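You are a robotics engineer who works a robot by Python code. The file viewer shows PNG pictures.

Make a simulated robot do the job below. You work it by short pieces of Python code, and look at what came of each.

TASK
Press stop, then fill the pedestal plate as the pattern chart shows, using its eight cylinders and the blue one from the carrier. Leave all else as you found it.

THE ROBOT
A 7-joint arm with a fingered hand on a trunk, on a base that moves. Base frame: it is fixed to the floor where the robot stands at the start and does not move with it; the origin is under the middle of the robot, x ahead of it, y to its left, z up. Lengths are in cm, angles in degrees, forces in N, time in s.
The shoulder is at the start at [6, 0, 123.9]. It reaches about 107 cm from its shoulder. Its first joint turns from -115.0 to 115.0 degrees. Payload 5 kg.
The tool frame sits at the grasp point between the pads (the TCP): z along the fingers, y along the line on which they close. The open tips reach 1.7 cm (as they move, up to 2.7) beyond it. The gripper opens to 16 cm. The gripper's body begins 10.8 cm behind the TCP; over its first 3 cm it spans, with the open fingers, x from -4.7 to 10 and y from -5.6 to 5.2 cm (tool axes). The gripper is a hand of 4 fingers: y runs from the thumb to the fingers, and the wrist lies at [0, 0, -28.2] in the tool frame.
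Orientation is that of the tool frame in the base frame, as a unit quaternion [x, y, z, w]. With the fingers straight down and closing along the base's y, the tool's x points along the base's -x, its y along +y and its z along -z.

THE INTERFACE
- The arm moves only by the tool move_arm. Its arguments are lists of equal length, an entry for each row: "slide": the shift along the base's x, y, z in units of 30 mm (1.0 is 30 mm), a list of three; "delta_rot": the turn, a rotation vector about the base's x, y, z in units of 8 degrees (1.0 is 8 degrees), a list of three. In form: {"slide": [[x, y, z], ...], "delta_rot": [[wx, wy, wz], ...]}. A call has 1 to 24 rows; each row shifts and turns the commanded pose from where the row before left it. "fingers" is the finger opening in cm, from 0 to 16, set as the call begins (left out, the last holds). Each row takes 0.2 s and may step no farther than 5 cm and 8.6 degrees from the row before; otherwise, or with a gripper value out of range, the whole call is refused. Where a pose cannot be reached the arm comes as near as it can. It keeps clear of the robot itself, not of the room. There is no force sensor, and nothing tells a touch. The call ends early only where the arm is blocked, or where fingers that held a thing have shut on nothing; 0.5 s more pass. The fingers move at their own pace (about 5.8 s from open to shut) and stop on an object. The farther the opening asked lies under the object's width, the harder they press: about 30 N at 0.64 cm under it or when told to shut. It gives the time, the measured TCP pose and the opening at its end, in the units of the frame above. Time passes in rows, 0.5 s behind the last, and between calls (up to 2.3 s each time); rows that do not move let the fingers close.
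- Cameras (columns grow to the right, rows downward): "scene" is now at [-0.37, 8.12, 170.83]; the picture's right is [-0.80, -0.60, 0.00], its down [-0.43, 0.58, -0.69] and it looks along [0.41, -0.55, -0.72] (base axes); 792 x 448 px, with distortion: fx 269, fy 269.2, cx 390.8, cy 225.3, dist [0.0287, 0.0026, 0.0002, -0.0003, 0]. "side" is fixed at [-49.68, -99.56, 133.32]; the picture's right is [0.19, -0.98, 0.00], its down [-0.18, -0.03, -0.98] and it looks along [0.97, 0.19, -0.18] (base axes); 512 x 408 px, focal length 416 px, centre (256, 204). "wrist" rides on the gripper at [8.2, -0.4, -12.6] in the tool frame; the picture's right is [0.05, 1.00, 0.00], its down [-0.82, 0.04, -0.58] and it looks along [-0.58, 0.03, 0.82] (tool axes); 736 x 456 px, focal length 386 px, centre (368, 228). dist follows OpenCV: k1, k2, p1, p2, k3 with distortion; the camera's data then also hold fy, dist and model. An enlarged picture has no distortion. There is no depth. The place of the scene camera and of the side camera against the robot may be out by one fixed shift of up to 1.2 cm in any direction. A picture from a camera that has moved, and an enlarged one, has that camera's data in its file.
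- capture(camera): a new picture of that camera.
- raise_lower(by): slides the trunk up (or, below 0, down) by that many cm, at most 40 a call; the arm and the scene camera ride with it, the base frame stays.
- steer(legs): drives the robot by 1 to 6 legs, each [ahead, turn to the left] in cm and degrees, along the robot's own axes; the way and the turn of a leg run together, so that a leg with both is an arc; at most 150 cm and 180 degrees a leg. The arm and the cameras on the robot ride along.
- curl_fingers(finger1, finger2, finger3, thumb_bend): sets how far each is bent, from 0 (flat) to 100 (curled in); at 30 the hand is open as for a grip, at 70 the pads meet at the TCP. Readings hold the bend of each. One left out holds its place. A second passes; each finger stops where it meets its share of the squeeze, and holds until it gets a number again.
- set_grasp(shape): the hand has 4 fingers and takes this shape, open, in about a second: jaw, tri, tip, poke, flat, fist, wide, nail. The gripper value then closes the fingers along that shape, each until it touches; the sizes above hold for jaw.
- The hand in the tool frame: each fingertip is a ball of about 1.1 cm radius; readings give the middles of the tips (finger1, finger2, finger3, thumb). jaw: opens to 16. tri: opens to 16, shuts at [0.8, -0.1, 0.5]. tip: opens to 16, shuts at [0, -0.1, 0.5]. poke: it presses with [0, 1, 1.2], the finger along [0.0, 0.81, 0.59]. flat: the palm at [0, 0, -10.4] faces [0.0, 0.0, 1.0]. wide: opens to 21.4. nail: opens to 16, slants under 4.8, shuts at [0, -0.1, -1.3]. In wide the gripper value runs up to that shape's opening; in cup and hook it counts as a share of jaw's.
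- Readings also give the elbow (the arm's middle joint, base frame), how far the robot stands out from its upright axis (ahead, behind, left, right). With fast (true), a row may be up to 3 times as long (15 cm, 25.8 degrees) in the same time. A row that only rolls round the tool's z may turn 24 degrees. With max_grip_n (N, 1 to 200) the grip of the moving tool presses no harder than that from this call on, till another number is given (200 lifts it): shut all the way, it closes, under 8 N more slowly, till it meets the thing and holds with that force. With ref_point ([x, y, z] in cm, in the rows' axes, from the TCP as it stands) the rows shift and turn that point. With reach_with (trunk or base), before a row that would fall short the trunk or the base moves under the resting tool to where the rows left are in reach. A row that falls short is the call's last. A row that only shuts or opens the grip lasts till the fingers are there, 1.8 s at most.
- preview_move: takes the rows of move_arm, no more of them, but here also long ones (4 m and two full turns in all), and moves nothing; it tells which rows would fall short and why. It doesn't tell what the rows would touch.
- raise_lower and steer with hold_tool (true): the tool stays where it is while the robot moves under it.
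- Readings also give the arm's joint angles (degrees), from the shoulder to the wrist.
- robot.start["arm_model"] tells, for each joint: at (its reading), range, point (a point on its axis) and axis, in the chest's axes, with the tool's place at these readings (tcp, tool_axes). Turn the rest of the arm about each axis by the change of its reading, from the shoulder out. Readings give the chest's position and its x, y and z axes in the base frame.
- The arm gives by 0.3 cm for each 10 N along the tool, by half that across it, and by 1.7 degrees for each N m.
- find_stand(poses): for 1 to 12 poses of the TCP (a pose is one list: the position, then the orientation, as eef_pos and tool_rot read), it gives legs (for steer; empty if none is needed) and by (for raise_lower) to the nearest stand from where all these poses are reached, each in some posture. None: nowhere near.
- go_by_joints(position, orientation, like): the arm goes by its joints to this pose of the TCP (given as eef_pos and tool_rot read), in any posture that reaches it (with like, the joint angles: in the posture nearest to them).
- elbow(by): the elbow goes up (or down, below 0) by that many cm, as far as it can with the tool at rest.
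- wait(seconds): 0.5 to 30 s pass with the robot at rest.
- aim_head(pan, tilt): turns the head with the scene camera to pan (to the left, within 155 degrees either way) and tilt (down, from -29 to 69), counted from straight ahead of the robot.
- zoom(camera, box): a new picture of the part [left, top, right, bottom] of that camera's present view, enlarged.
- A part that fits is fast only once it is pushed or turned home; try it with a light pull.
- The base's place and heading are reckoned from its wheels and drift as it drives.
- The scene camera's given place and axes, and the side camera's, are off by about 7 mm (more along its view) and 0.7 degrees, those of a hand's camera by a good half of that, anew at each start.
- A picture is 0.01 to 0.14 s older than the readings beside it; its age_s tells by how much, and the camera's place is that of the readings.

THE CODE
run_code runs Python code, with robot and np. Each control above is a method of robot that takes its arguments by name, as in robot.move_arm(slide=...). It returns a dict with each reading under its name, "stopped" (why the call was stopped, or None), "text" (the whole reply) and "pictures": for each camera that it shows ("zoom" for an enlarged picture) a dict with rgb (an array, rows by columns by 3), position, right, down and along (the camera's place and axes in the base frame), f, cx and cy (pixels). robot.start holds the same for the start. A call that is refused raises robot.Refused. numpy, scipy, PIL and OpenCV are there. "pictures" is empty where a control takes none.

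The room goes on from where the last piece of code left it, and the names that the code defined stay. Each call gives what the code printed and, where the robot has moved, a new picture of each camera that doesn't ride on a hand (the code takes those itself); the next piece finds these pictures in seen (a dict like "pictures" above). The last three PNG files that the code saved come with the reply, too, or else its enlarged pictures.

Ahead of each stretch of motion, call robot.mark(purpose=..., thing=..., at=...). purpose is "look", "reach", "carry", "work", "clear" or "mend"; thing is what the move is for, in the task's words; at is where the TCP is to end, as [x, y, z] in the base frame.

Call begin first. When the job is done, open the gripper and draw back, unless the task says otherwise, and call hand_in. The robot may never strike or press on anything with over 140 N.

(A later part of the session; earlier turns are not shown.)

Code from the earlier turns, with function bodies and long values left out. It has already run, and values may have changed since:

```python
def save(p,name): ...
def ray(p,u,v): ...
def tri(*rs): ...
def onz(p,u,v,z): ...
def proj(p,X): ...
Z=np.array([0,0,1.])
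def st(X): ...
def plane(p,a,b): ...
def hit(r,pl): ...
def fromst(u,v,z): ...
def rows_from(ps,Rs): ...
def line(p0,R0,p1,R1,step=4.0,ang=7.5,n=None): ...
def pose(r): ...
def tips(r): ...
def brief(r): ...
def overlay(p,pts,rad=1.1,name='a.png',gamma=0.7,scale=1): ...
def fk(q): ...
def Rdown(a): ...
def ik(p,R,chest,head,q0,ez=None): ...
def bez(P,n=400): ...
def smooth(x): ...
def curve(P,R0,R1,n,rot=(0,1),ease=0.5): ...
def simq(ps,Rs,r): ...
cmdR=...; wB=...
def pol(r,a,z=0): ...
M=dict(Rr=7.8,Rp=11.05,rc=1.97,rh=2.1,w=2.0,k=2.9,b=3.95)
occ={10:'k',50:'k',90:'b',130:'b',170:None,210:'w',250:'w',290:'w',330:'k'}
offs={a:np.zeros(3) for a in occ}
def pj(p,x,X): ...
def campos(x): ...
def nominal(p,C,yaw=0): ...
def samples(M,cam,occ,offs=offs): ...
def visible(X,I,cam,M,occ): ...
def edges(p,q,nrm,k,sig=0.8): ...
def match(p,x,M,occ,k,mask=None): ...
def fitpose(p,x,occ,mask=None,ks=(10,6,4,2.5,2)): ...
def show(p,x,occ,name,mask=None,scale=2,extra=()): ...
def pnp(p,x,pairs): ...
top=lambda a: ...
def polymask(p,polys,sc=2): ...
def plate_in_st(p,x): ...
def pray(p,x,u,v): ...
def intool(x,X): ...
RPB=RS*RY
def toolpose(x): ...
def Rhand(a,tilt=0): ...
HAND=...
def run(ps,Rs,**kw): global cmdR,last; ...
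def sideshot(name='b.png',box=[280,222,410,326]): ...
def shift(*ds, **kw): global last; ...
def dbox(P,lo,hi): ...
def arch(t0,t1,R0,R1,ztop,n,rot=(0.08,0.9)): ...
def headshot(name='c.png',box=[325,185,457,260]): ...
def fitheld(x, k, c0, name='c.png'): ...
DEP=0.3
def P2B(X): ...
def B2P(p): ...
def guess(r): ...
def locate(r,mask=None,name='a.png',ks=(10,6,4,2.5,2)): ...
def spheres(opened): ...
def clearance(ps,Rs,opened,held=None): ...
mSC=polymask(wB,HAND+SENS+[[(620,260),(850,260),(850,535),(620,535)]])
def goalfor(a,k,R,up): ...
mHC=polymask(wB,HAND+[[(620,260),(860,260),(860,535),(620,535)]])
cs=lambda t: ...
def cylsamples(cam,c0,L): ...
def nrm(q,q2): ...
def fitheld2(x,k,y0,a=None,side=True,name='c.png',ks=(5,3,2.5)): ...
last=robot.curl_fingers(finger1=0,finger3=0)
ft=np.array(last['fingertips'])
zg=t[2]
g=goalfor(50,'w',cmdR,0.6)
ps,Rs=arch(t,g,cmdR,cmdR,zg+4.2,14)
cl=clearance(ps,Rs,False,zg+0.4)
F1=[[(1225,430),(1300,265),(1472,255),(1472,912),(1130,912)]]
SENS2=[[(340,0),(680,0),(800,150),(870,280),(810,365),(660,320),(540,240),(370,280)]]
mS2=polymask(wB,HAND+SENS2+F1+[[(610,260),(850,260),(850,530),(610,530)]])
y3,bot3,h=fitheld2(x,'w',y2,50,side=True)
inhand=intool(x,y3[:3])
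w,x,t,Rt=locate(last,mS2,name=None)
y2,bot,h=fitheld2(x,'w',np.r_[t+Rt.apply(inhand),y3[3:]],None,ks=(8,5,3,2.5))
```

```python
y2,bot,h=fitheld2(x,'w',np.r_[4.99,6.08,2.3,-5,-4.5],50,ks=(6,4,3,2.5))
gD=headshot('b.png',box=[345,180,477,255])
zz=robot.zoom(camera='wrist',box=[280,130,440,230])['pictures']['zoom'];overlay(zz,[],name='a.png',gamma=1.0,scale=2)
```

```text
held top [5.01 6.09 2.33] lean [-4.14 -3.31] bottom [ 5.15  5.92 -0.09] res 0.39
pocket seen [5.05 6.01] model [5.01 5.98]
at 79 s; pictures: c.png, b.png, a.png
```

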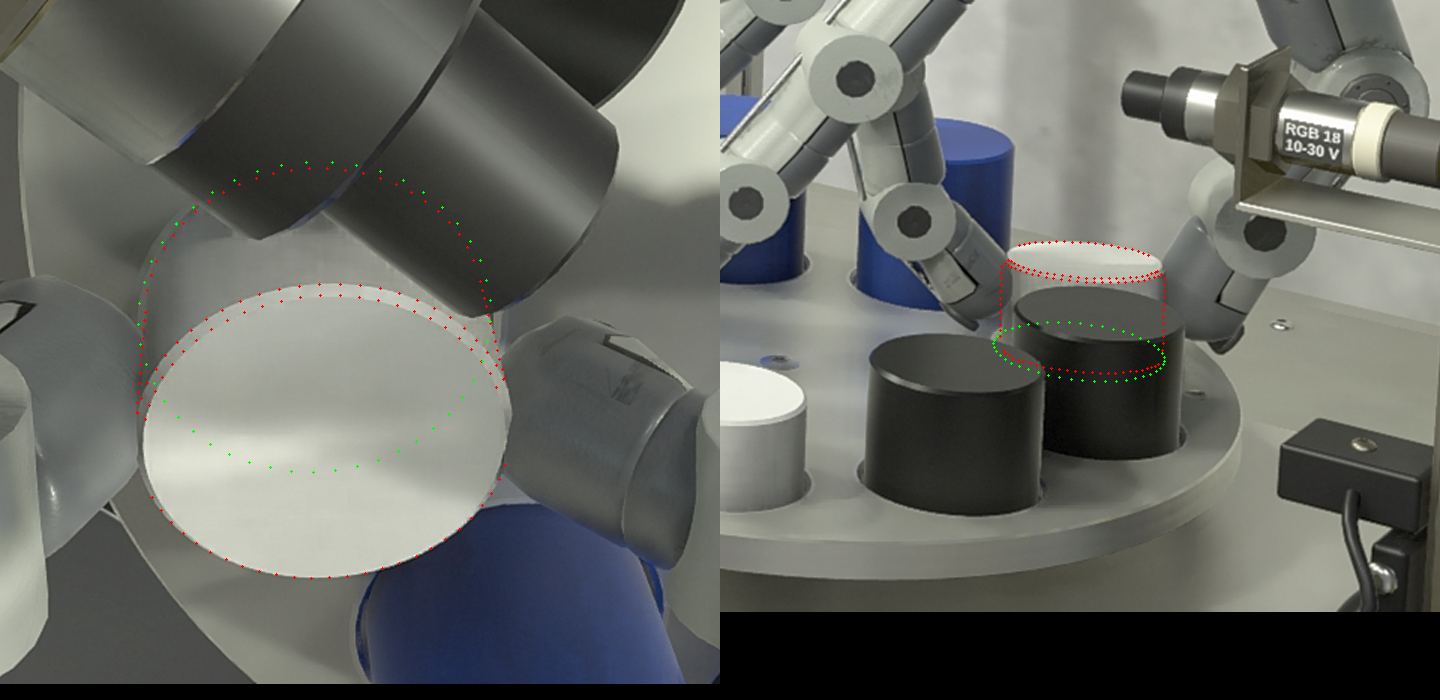

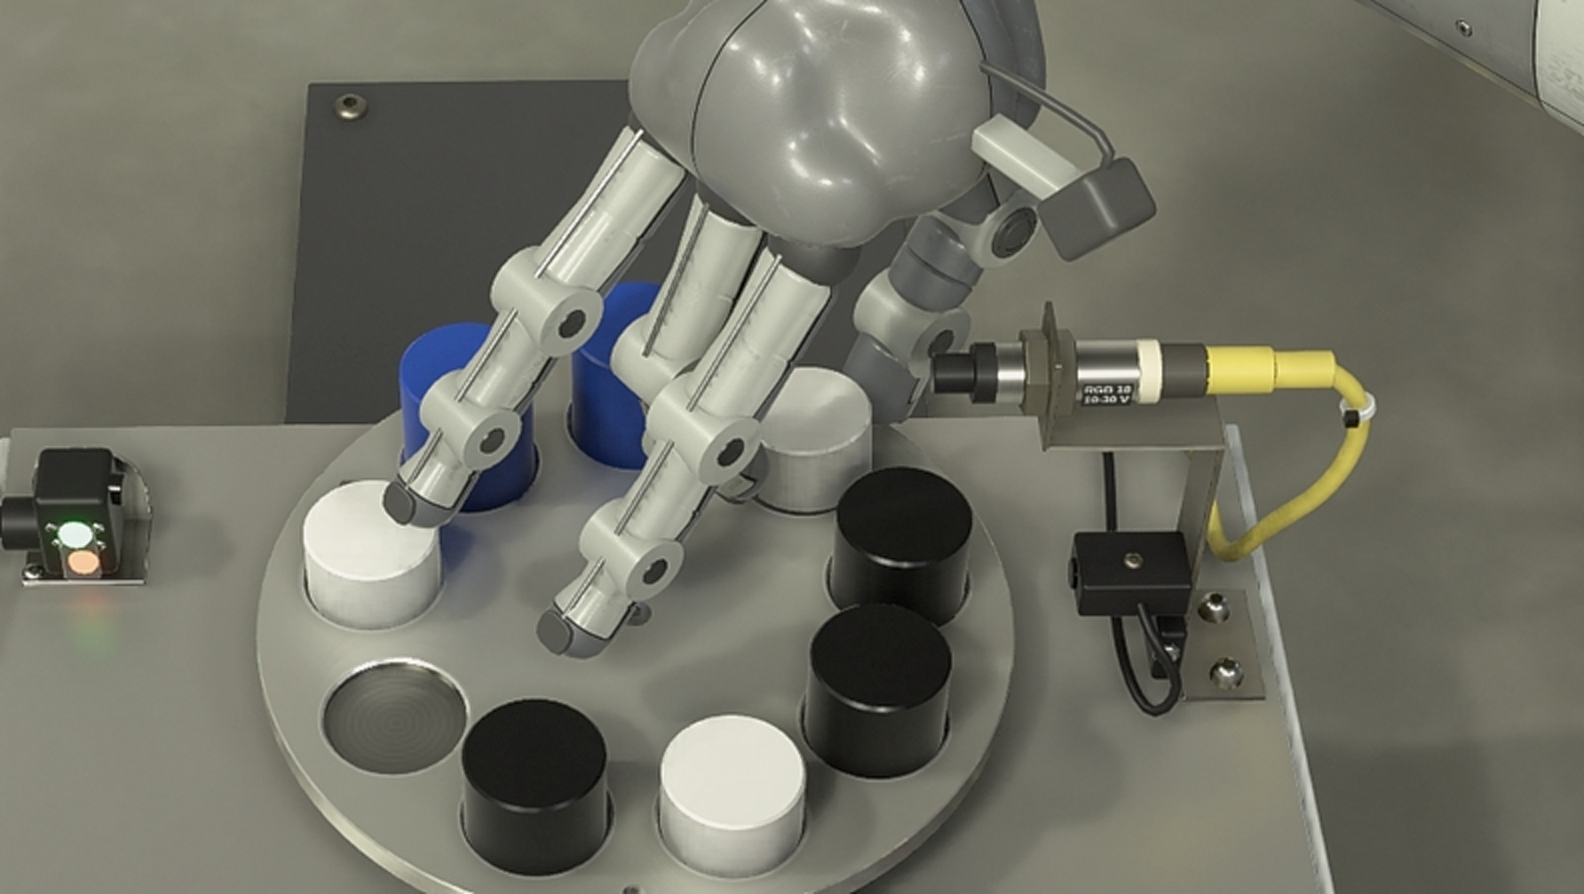

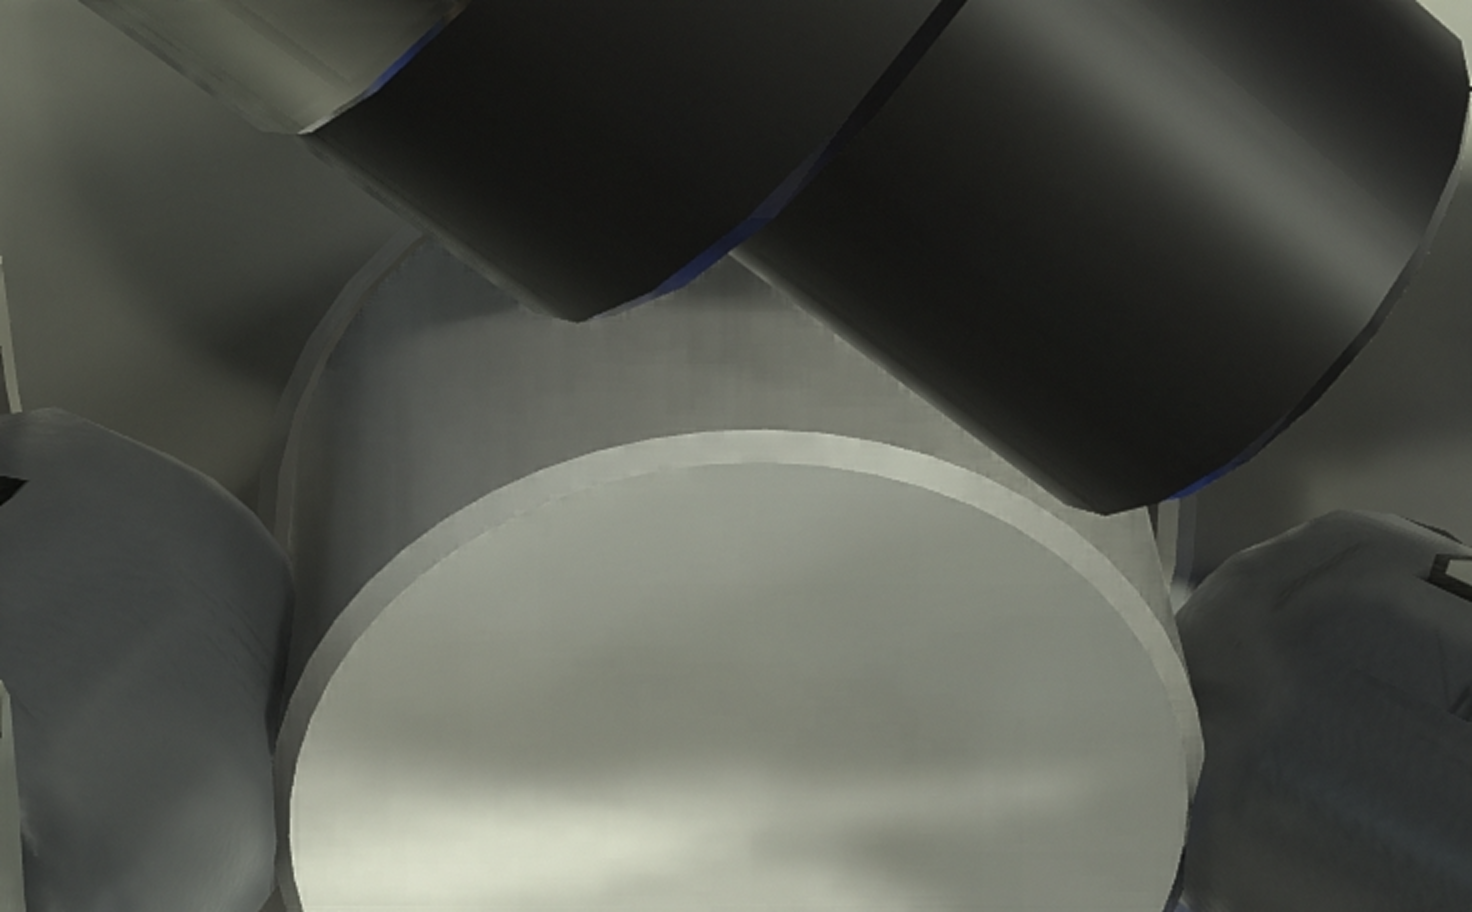

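```python
robot.mark(purpose='mend',thing='white cylinder caught on the rim of the back-right pocket',at=P2B(g-Z*.6).round(1).tolist())
shift((-0.03,0.02,0.25),(-0.03,0.02,0.1),(0,0,0))
w,x,t,Rt=locate(last,mS2,name=None);print('rigid',t+Rt.apply(inhand));y2,bot,h=fitheld2(x,'w',np.r_[t+Rt.apply(inhand),-2,0],50,ks=(8,5,3,2.5))
```

```text
{'stopped': None, 'time_s': 79.6, 'eef_pos': [43.41, -113.3, 100.89], 'tool_rot': [-0.046, 0.998, 0.032, -0.002], 'gripper_width': 13.01, 'bend': [13.0, 62.0, 5.0, 60.0], 'fingertips': [[3.07, 11.0, -0.36], [-0.06, 2.67, 0.67], [-3.04, 12.06, -1.06], [-0.01, -3.17, 0.34]], 'joint angles': [30.2, 81.5, 85.8, 72.5, -111.0, 107.1, -120.2], 'elbow': [3.96, -117.94, 129.09], 'robot x, y, heading': [-22.13, -82.2, -32.9], 'stands out': [78.8, 30.2, 34.5, 34.5], 'chest position': [-21.88, -82.16, 123.71]}
fit 121 0.22 tcp seen [5.04 5.88 2.2 ] read [4.95 5.97 2.27] rot diff [ 0.01 -0.14 -0.01]
rigid [5.11 6.04 2.36]
held top [5.08 5.99 2.38] lean [ 0.1  -0.52] bottom [ 5.11  6.   -0.05] res 0.71
pocket seen [5.02 5.94] model [5.01 5.98]
at 80 s; pictures: scene, side, c.png
```

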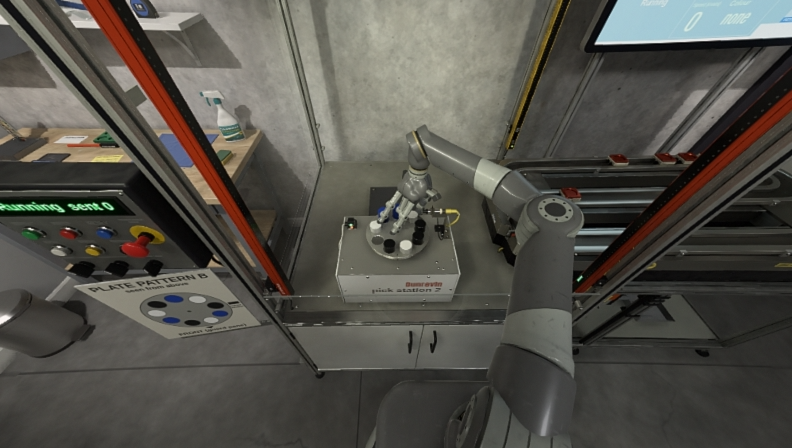

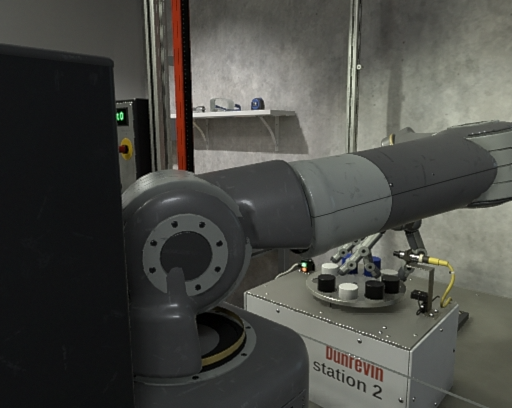

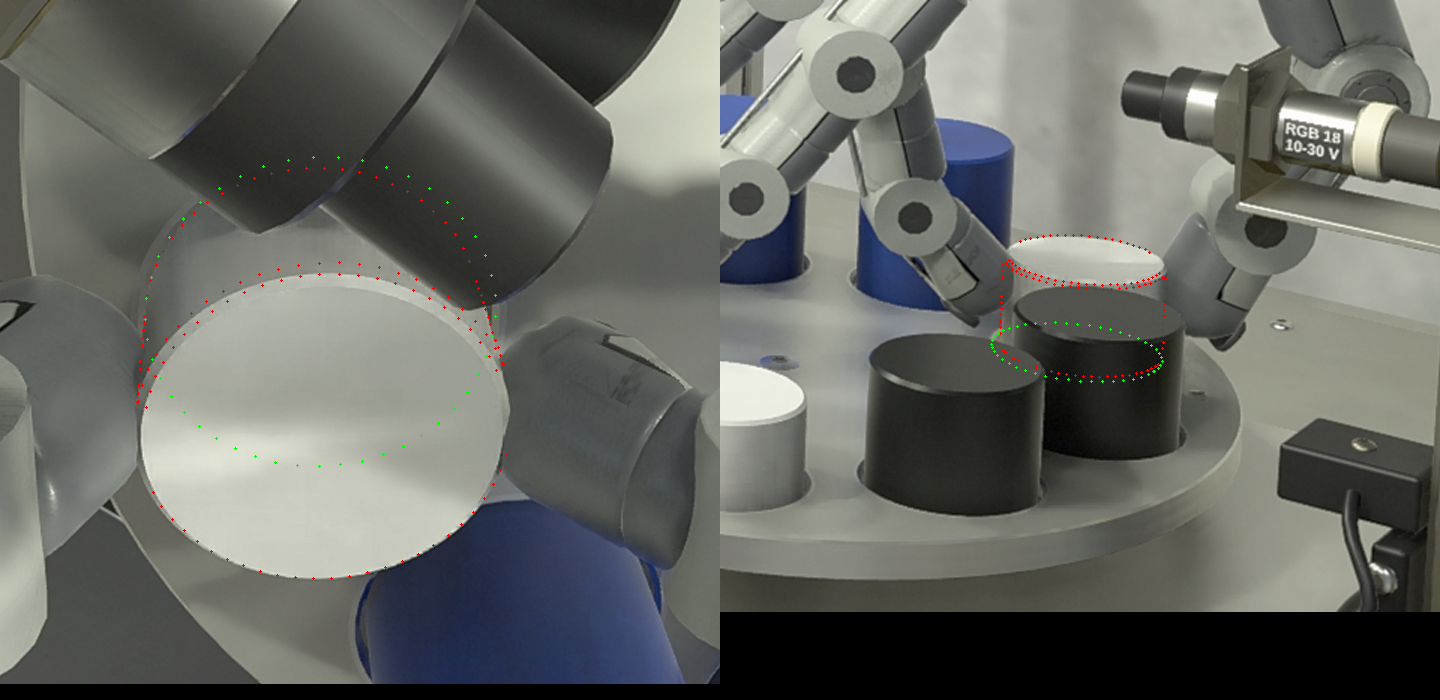

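```python
shift((-0.05,0,0.05),(0,0,0),(0,0,0),(0,0,0))
w,x,t,Rt=locate(last,mS2,name=None);print('rigid',t+Rt.apply(inhand));y2,bot,h=fitheld2(x,'w',np.r_[t+Rt.apply(inhand),-2,0.5],50,ks=(5,4,3,2.5))
```

```text
{'stopped': None, 'time_s': 80.5, 'eef_pos': [43.51, -113.2, 100.89], 'tool_rot': [-0.046, 0.998, 0.033, -0.001], 'gripper_width': 13.01, 'bend': [13.0, 62.0, 5.0, 60.0], 'fingertips': [[3.07, 11.0, -0.36], [-0.06, 2.67, 0.67], [-3.04, 12.06, -1.06], [-0.01, -3.17, 0.34]], 'joint angles': [30.1, 81.4, 85.8, 72.4, -110.9, 107.2, -120.1], 'elbow': [4.29, -117.65, 129.3], 'robot x, y, heading': [-22.12, -82.21, -32.9], 'stands out': [78.8, 30.2, 34.5, 34.5], 'chest position': [-21.88, -82.16, 123.72]}
fit 115 0.31 tcp seen [4.93 5.9  2.29] read [4.82 6.   2.27] rot diff [-0.   -0.22 -0.01]
rigid [5.   6.06 2.44]
held top [5.05 6.06 2.49] lean [-1.34  1.12] bottom [5.   6.   0.05] res 0.68
pocket seen [4.99 5.98] model [5.01 5.98]
at 81 s; pictures: scene, side, c.png
```

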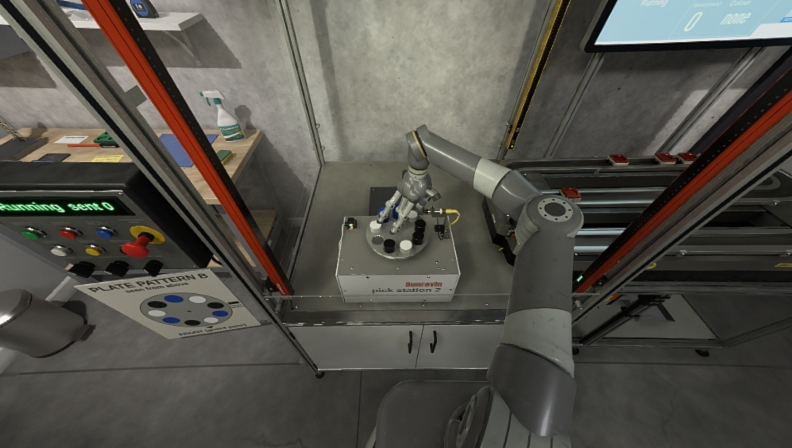

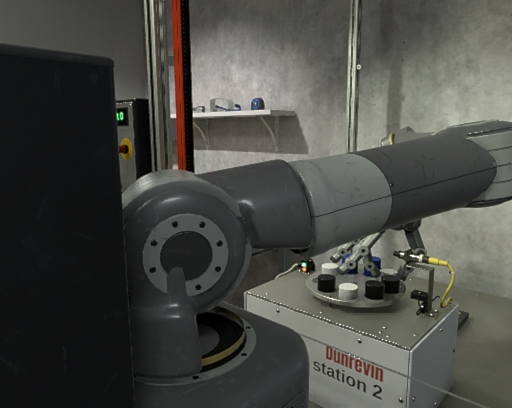

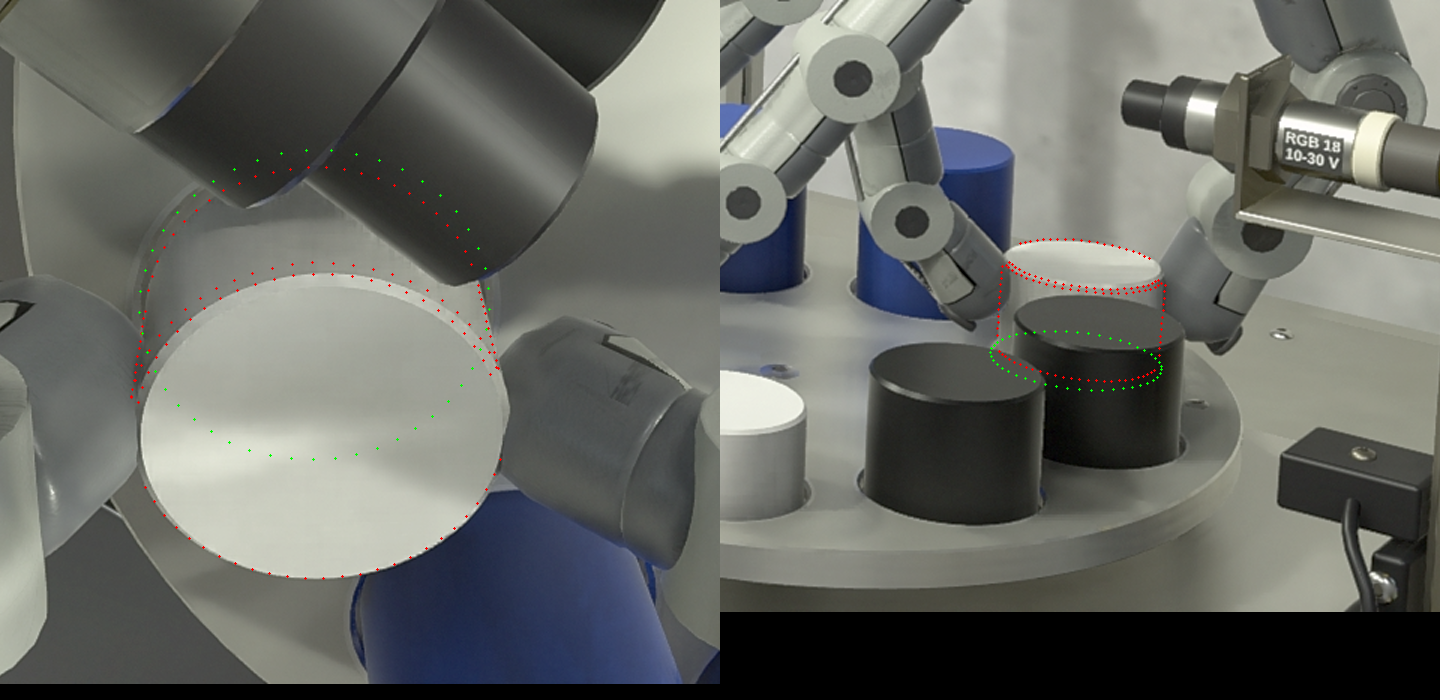

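```python
y2,bot,h=fitheld2(x,'w',np.r_[4.99,6.08,2.46,-2.8,-0.9],50,ks=(4,3,2.5))
zz=robot.zoom(camera='wrist',box=[280,130,440,230])['pictures']['zoom'];overlay(zz,[],name='a.png',gamma=0.8,scale=2)
```

```text
held top [4.97 6.08 2.5 ] lean [-2.61 -1.19] bottom [5.02 5.97 0.07] res 0.26
pocket seen [4.99 5.98] model [5.01 5.98]
at 81 s; pictures: c.png, a.png
```

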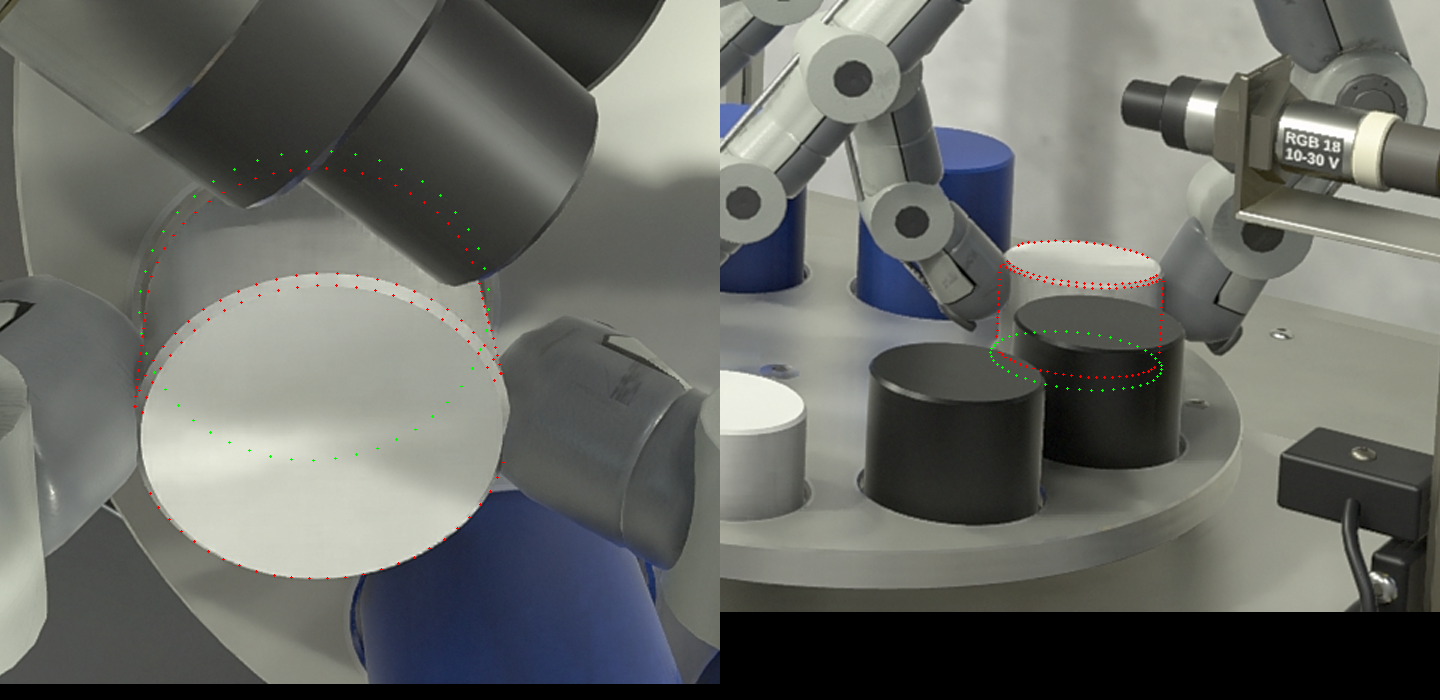

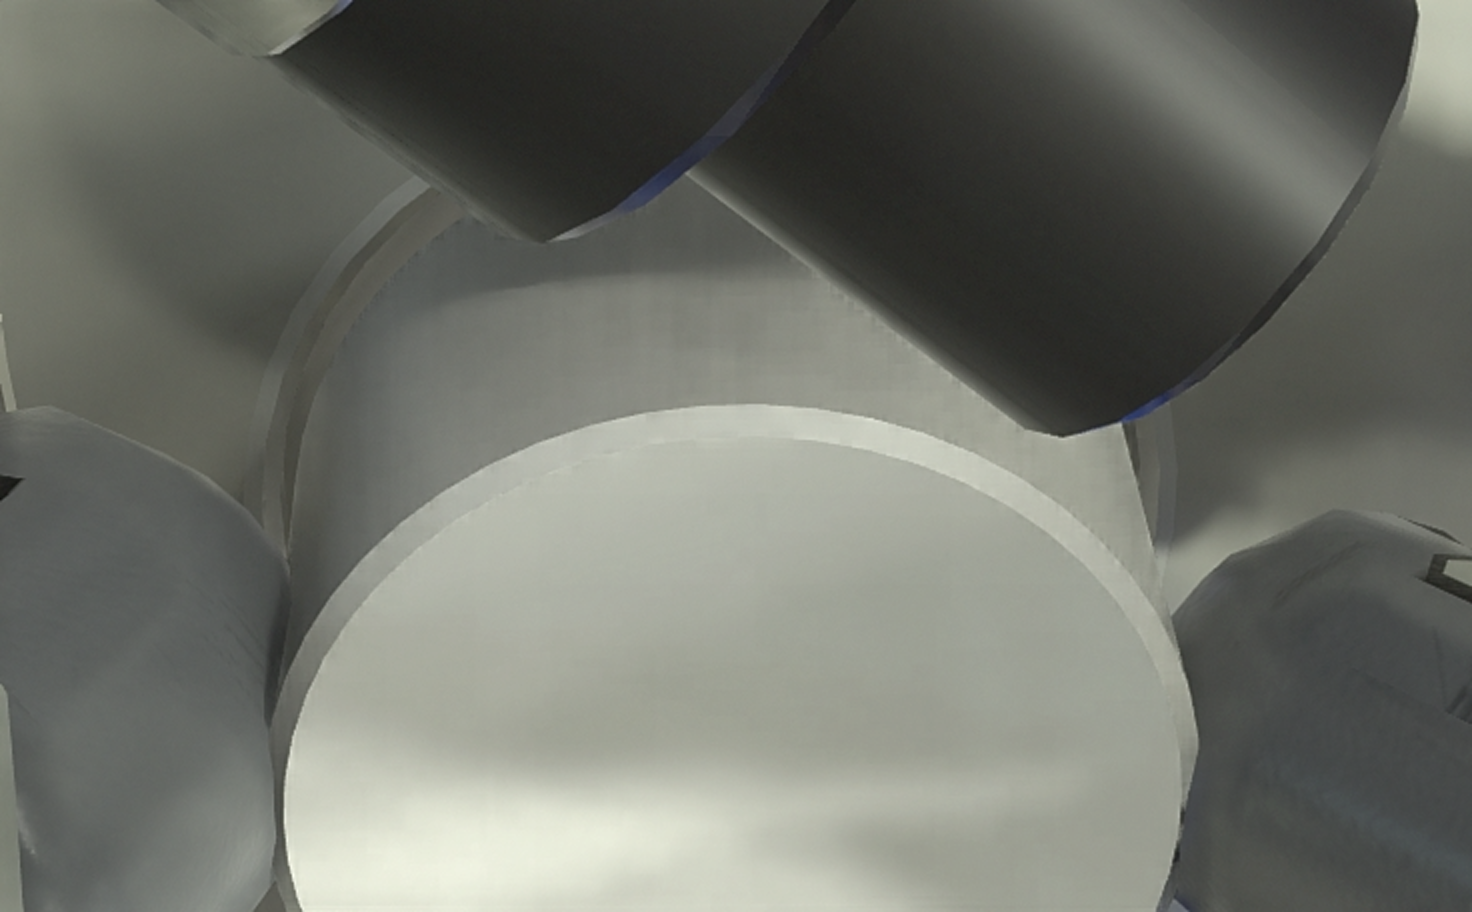

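```python
inhand=intool(x,y2[:3])
robot.mark(purpose='carry',thing='white cylinder into the back-right pocket',at=P2B(g-Z*.6).round(1).tolist())
shift((-0.02,0.02,-0.1),(-0.01,0.01,-0.1),(0,0,-0.1),(0,0,-0.1),(0,0,0))
w,x,t,Rt=locate(last,mS2,name=None);print('rigid',t+Rt.apply(inhand));y2,bot,h=fitheld2(x,'w',np.r_[t+Rt.apply(inhand),y2[3:]],50,ks=(5,4,3,2.5))
```

```text
{'stopped': None, 'time_s': 81.6, 'eef_pos': [43.38, -113.31, 100.68], 'tool_rot': [-0.046, 0.998, 0.032, -0.001], 'gripper_width': 13.01, 'bend': [13.0, 62.0, 5.0, 60.0], 'fingertips': [[3.07, 11.0, -0.36], [-0.06, 2.67, 0.67], [-3.04, 12.06, -1.06], [-0.01, -3.17, 0.34]], 'joint angles': [30.1, 81.6, 85.6, 72.4, -111.0, 106.8, -119.9], 'elbow': [4.16, -117.31, 129.0], 'robot x, y, heading': [-22.13, -82.2, -32.9], 'stands out': [78.8, 30.2, 34.5, 34.5], 'chest position': [-21.9, -82.15, 123.72]}
fit 114 0.29 tcp seen [4.93 5.93 1.96] read [4.97 5.95 2.07] rot diff [-0.05 -0.19 -0.03]
rigid [4.97 6.11 2.18]
held top [4.97 6.1  2.18] lean [-2.54 -1.46] bottom [ 5.03  6.   -0.25] res 0.45
pocket seen [4.98 5.97] model [5.01 5.98]
at 82 s; pictures: scene, side, c.png
```

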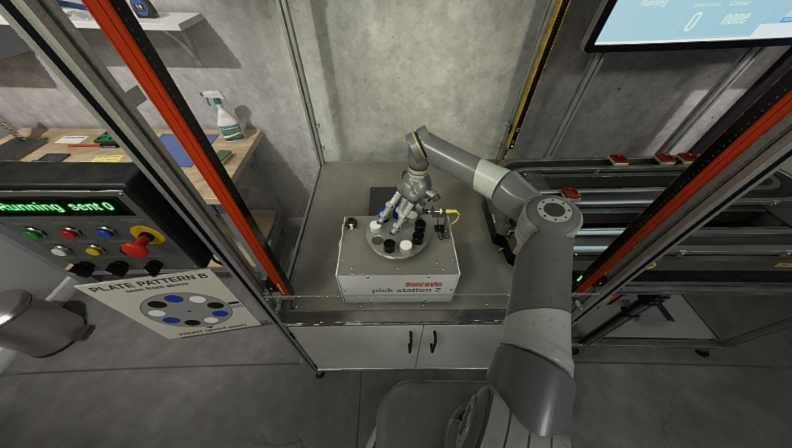

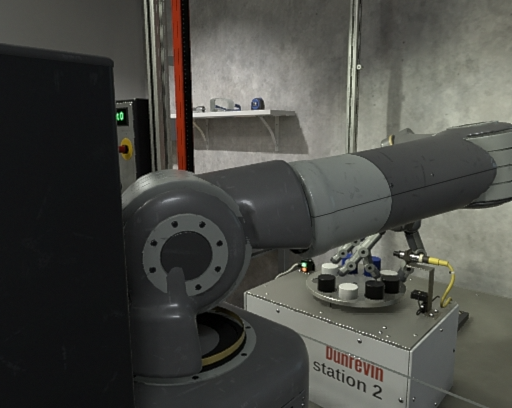

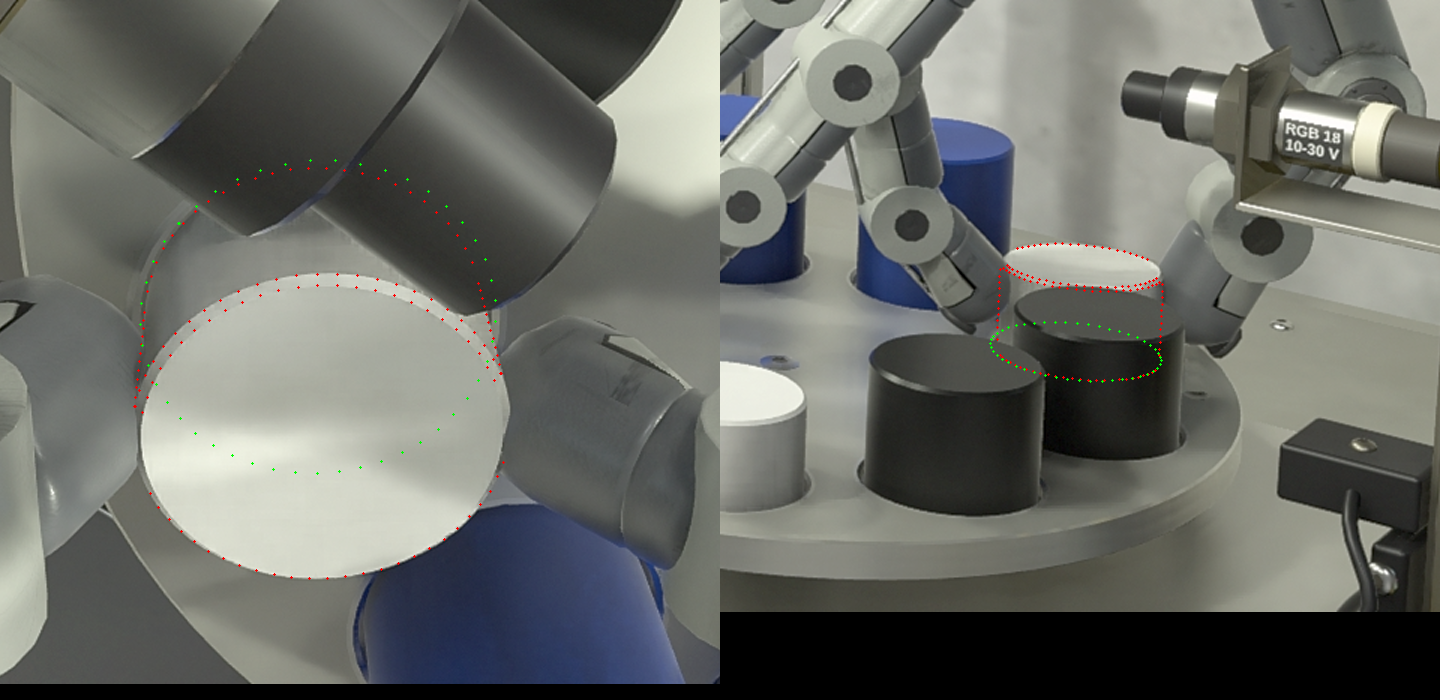

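```python
robot.mark(purpose='clear',thing='white cylinder in the back-right pocket',at=last['eef_pos'])
shift((0,0,0),fingers=5.6)
occ[50]='w'
w,x,t,Rt=locate(last,mS2,name=None);y2,bot,h=fitheld2(x,'w',np.r_[top(50),0,0],None,ks=(6,4,3,2.5))
assert y2[2]<2.23 and np.abs(y2[3:]).max()<2
offs[50]=np.r_[y2[:2]-top(50)[:2],0]*0.7
R1=Rhand(143);g=pol(M['Rr'],130,3.2)+pol(0.06,143)
ps,Rs=arch(t,g,cmdR,R1,9.3,18,rot=(0.17,0.9))
cl=clearance(ps,Rs,True);print(cl);assert min(cl.values())>0.45
robot.mark(purpose='reach',thing='blue cylinder at the back left of the plate',at=P2B(g).round(1).tolist())
run(ps,Rs);print('goal',g)
w,x,t,Rt=locate(last);print('top in tool',intool(x,top(130)));sC=sideshot()
```

```text
{'stopped': None, 'time_s': 83.1, 'eef_pos': [43.54, -113.24, 100.53], 'tool_rot': [-0.046, 0.998, 0.033, -0.001], 'gripper_width': 5.56, 'bend': [3.0, 56.0, 2.0, 56.0], 'fingertips': [[3.04, 12.19, -1.22], [-0.05, 3.79, 0.62], [-3.08, 12.37, -1.38], [-0.04, -4.04, 0.37]], 'joint angles': [30.1, 81.7, 85.6, 72.4, -110.9, 106.7, -120.0], 'elbow': [4.27, -117.51, 129.19], 'robot x, y, heading': [-22.12, -82.21, -32.9], 'stands out': [78.8, 30.2, 34.5, 34.5], 'chest position': [-21.88, -82.16, 123.72]}
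fit 107 0.23 tcp seen [4.93 5.93 1.88] read [4.83 6.05 1.92] rot diff [-0.01 -0.24  0.  ]
held top [4.97 6.06 2.1 ] lean [-0.42 -0.21] bottom [ 4.98  6.05 -0.34] res 0.29
max step 1.4725465141964447 7.792372781833036
{10: 3.07, 50: 0.55, 90: 1.31, 130: 0.62, 170: 0.61, 250: 0.76, 290: 3.43, 330: 4.89, 'left': 4.56, 'sensor': 2.31}
{'stopped': None, 'time_s': 87.1, 'eef_pos': [49.18, -104.77, 101.88], 'tool_rot': [0.577, 0.817, -0.003, -0.001], 'gripper_width': 5.58, 'bend': [1.0, 56.0, 1.0, 56.0], 'fingertips': [[3.01, 12.48, -1.59], [-0.05, 3.79, 0.62], [-3.07, 12.53, -1.5], [-0.04, -4.04, 0.37]], 'joint angles': [17.8, 84.6, 91.2, 67.4, -123.4, 114.5, -40.2], 'elbow': [10.68, -112.54, 127.63], 'robot x, y, heading': [-22.12, -82.21, -32.9], 'stands out': [84.0, 30.2, 34.5, 34.5], 'chest position': [-21.88, -82.15, 123.73]}
goal [-5.06  6.01  3.2 ]
fit 124 0.33 tcp seen [-5.08  6.08  3.16] read [-5.11  6.06  3.24] rot diff [-0.2  -0.48 -0.2 ]
top in tool [ 0.04 -0.13 -0.89]
at 87 s; pictures: scene, side, c.png, a.png, b.png
```

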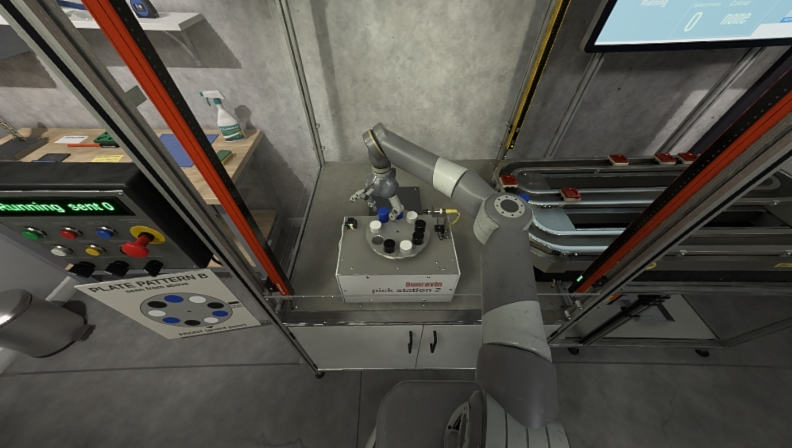

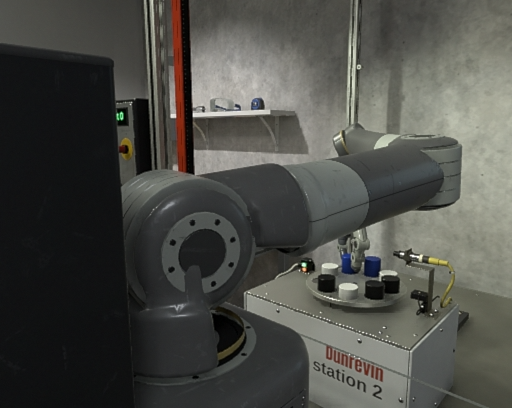

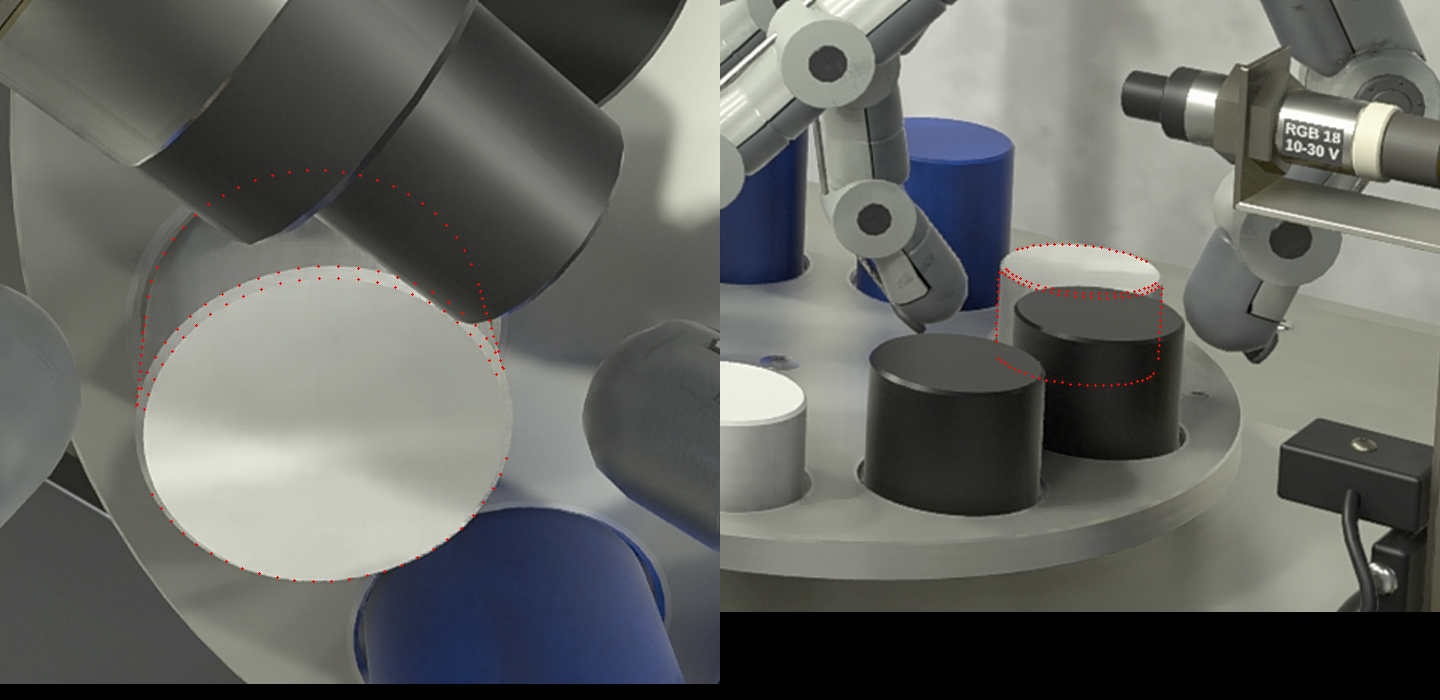

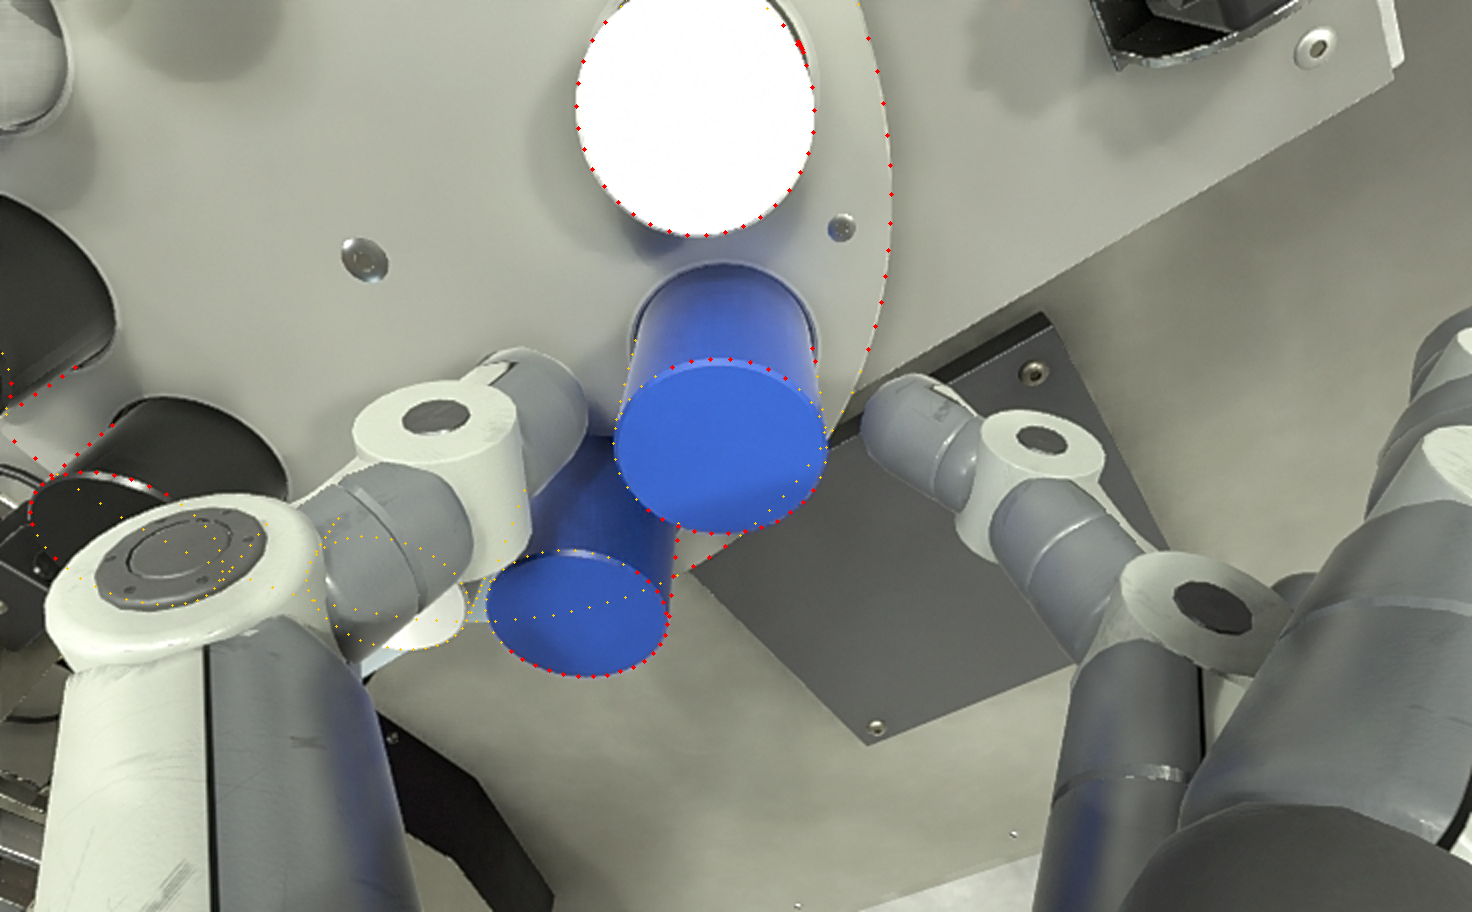

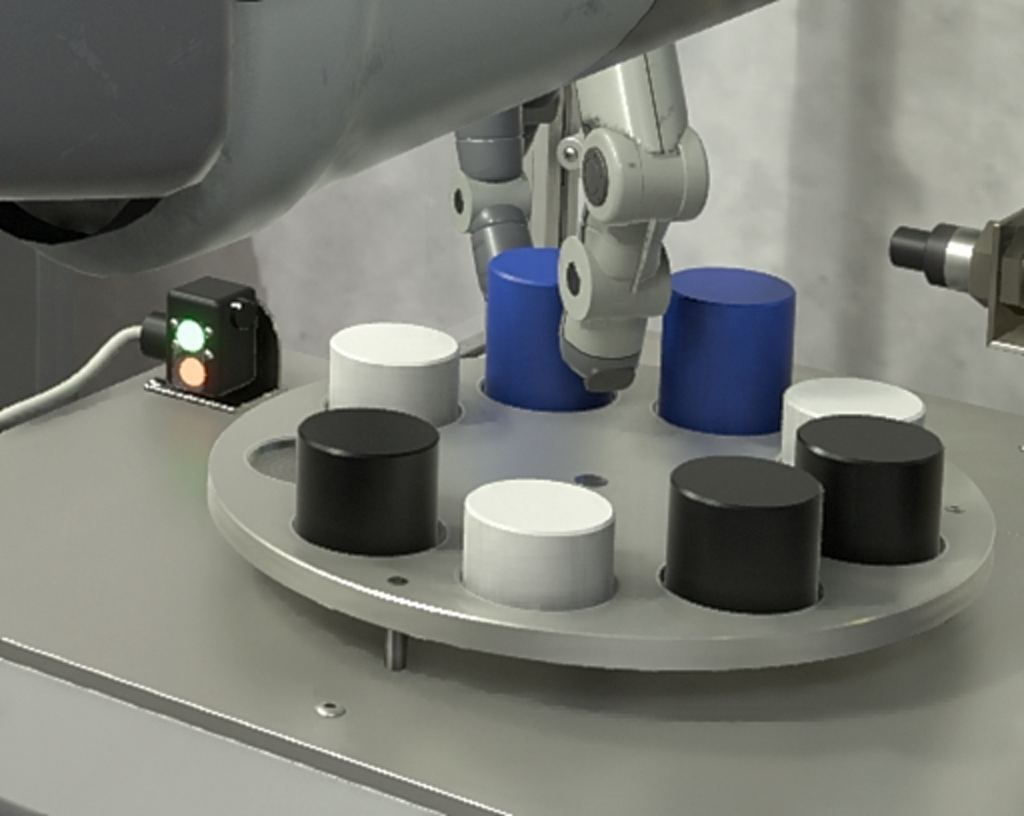

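```python
mHB=polymask(wB,HAND+F1+[[(600,250),(850,250),(850,548),(600,548)]])
shift((0,0,0),fingers=3.55,max_grip_n=10)
last=robot.curl_fingers(finger1=0,finger3=0);brief(last)
w,x,t,Rt=locate(last,mHB,name=None);y2,bot,h=fitheld2(x,'b',np.r_[top(130),0,0],None,side=False,ks=(8,5,3,2.5),name='b.png')
ft=np.array(last['fingertips']);assert np.linalg.norm(ft[1]-ft[3])<6.08
zg=t[2];inhand=intool(x,y2[:3]);inbot=intool(x,bot);print('top in tool',inhand,inbot)
occ[130]=None;occ[210]='x'
def goalfor(a,R,up):
    Rt=RPB.inv()*R;return pol(M['Rr'],a,-DEP+up)-Rt.apply(inbot)
def rigid(t,Rt):
    a=t+Rt.apply(inhand);b=t+Rt.apply(inbot);d=(a-b)/np.linalg.norm(a-b);return np.r_[a,-np.degrees(d[1]),np.degrees(d[0])],b
R1=Rhand(200);g=goalfor(210,R1,0.6)
ps,Rs=arch(t,g,cmdR,R1,zg+4.7,13)
cl=clearance(ps,Rs,False,zg+0.4);print(cl);assert min(cl.values())>0.4
robot.mark(purpose='carry',thing='blue cylinder to the left-front pocket',at=P2B(g-Z*.6).round(1).tolist())
run(ps+ps[-1:]*3,Rs+Rs[-1:]*3);print('goal',g)
w,x,t,Rt=locate(last,mHB);print('rigid',rigid(t,Rt));y2,bot,h=fitheld2(x,'b',rigid(t,Rt)[0],210,ks=(6,4,3,2.5))
```

```text
{'stopped': None, 'time_s': 88.6, 'eef_pos': [49.18, -104.79, 101.9], 'tool_rot': [0.577, 0.817, -0.002, -0.001], 'gripper_width': 3.69, 'bend': [14.0, 62.0, 14.0, 61.0], 'fingertips': [[3.04, 11.1, -0.39], [-0.03, 2.77, 0.61], [-3.0, 11.0, -0.42], [0.02, -3.1, 0.4]], 'joint angles': [17.8, 84.6, 91.2, 67.4, -123.4, 114.5, -40.2], 'elbow': [10.68, -112.54, 127.63], 'robot x, y, heading': [-22.13, -82.2, -32.9], 'stands out': [83.1, 30.2, 34.5, 34.5], 'chest position': [-21.88, -82.16, 123.73]}
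{'stopped': None, 'time_s': 89.6, 'eef_pos': [49.19, -104.79, 101.9], 'tool_rot': [0.577, 0.817, -0.002, -0.001], 'gripper_width': 13.96, 'bend': [6.0, 62.0, 6.0, 60.0], 'fingertips': [[2.99, 11.91, -1.06], [-0.03, 2.77, 0.61], [-2.96, 11.98, -1.08], [0.02, -3.1, 0.4]], 'joint angles': [17.8, 84.6, 91.2, 67.4, -123.4, 114.5, -40.2], 'elbow': [10.68, -112.54, 127.63], 'robot x, y, heading': [-22.12, -82.21, -32.9], 'stands out': [83.7, 30.2, 34.5, 34.5], 'chest position': [-21.88, -82.15, 123.73]}
fit 101 0.26 tcp seen [-5.09  6.07  3.14] read [-5.1   6.08  3.26] rot diff [-0.06 -0.8  -0.16]
held top [-5.    6.03  4.  ] lean [-0.63 -0.28] bottom [-4.98  5.98 -0.34] res 0.32
top in tool [-0.02 -0.11 -0.86] [ 0.04 -0.09  3.49]
max step 1.657368092724287 7.2075002497862934
{10: 6.38, 50: 4.49, 90: 1.17, 170: 1.05, 250: 1.45, 290: 4.94, 330: 6.85, 'left': 4.36, 'sensor': 6.41}
{'stopped': None, 'time_s': 93.0, 'eef_pos': [41.67, -97.69, 102.48], 'tool_rot': [0.12, 0.993, -0.002, 0.0], 'gripper_width': 14.1, 'bend': [5.0, 62.0, 5.0, 60.0], 'fingertips': [[3.06, 12.08, -1.26], [-0.03, 2.77, 0.61], [-3.03, 12.11, -1.17], [0.02, -3.1, 0.4]], 'joint angles': [25.5, 80.7, 90.2, 91.1, -116.4, 109.8, -78.5], 'elbow': [6.8, -115.66, 129.92], 'robot x, y, heading': [-22.13, -82.2, -32.9], 'stands out': [68.3, 30.2, 35.4, 34.5], 'chest position': [-21.88, -82.15, 123.66]}
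goal [-6.85 -3.89  3.79]
fit 183 0.29 tcp seen [-6.87 -3.87  3.84] read [-6.81 -3.88  3.83] rot diff [ 0.18 -0.37 -0.13]
rigid (array([-6.78, -3.82,  4.7 , -0.59, -0.54]), array([-6.73, -3.86,  0.35]))
held top [-6.78 -3.84  4.72] lean [-0.18 -0.5 ] bottom [-6.74 -3.85  0.37] res 0.49
pocket seen [-6.8  -3.89] model [-6.75 -3.9 ]
at 93 s; pictures: scene, side, b.png, a.png, c.png
```

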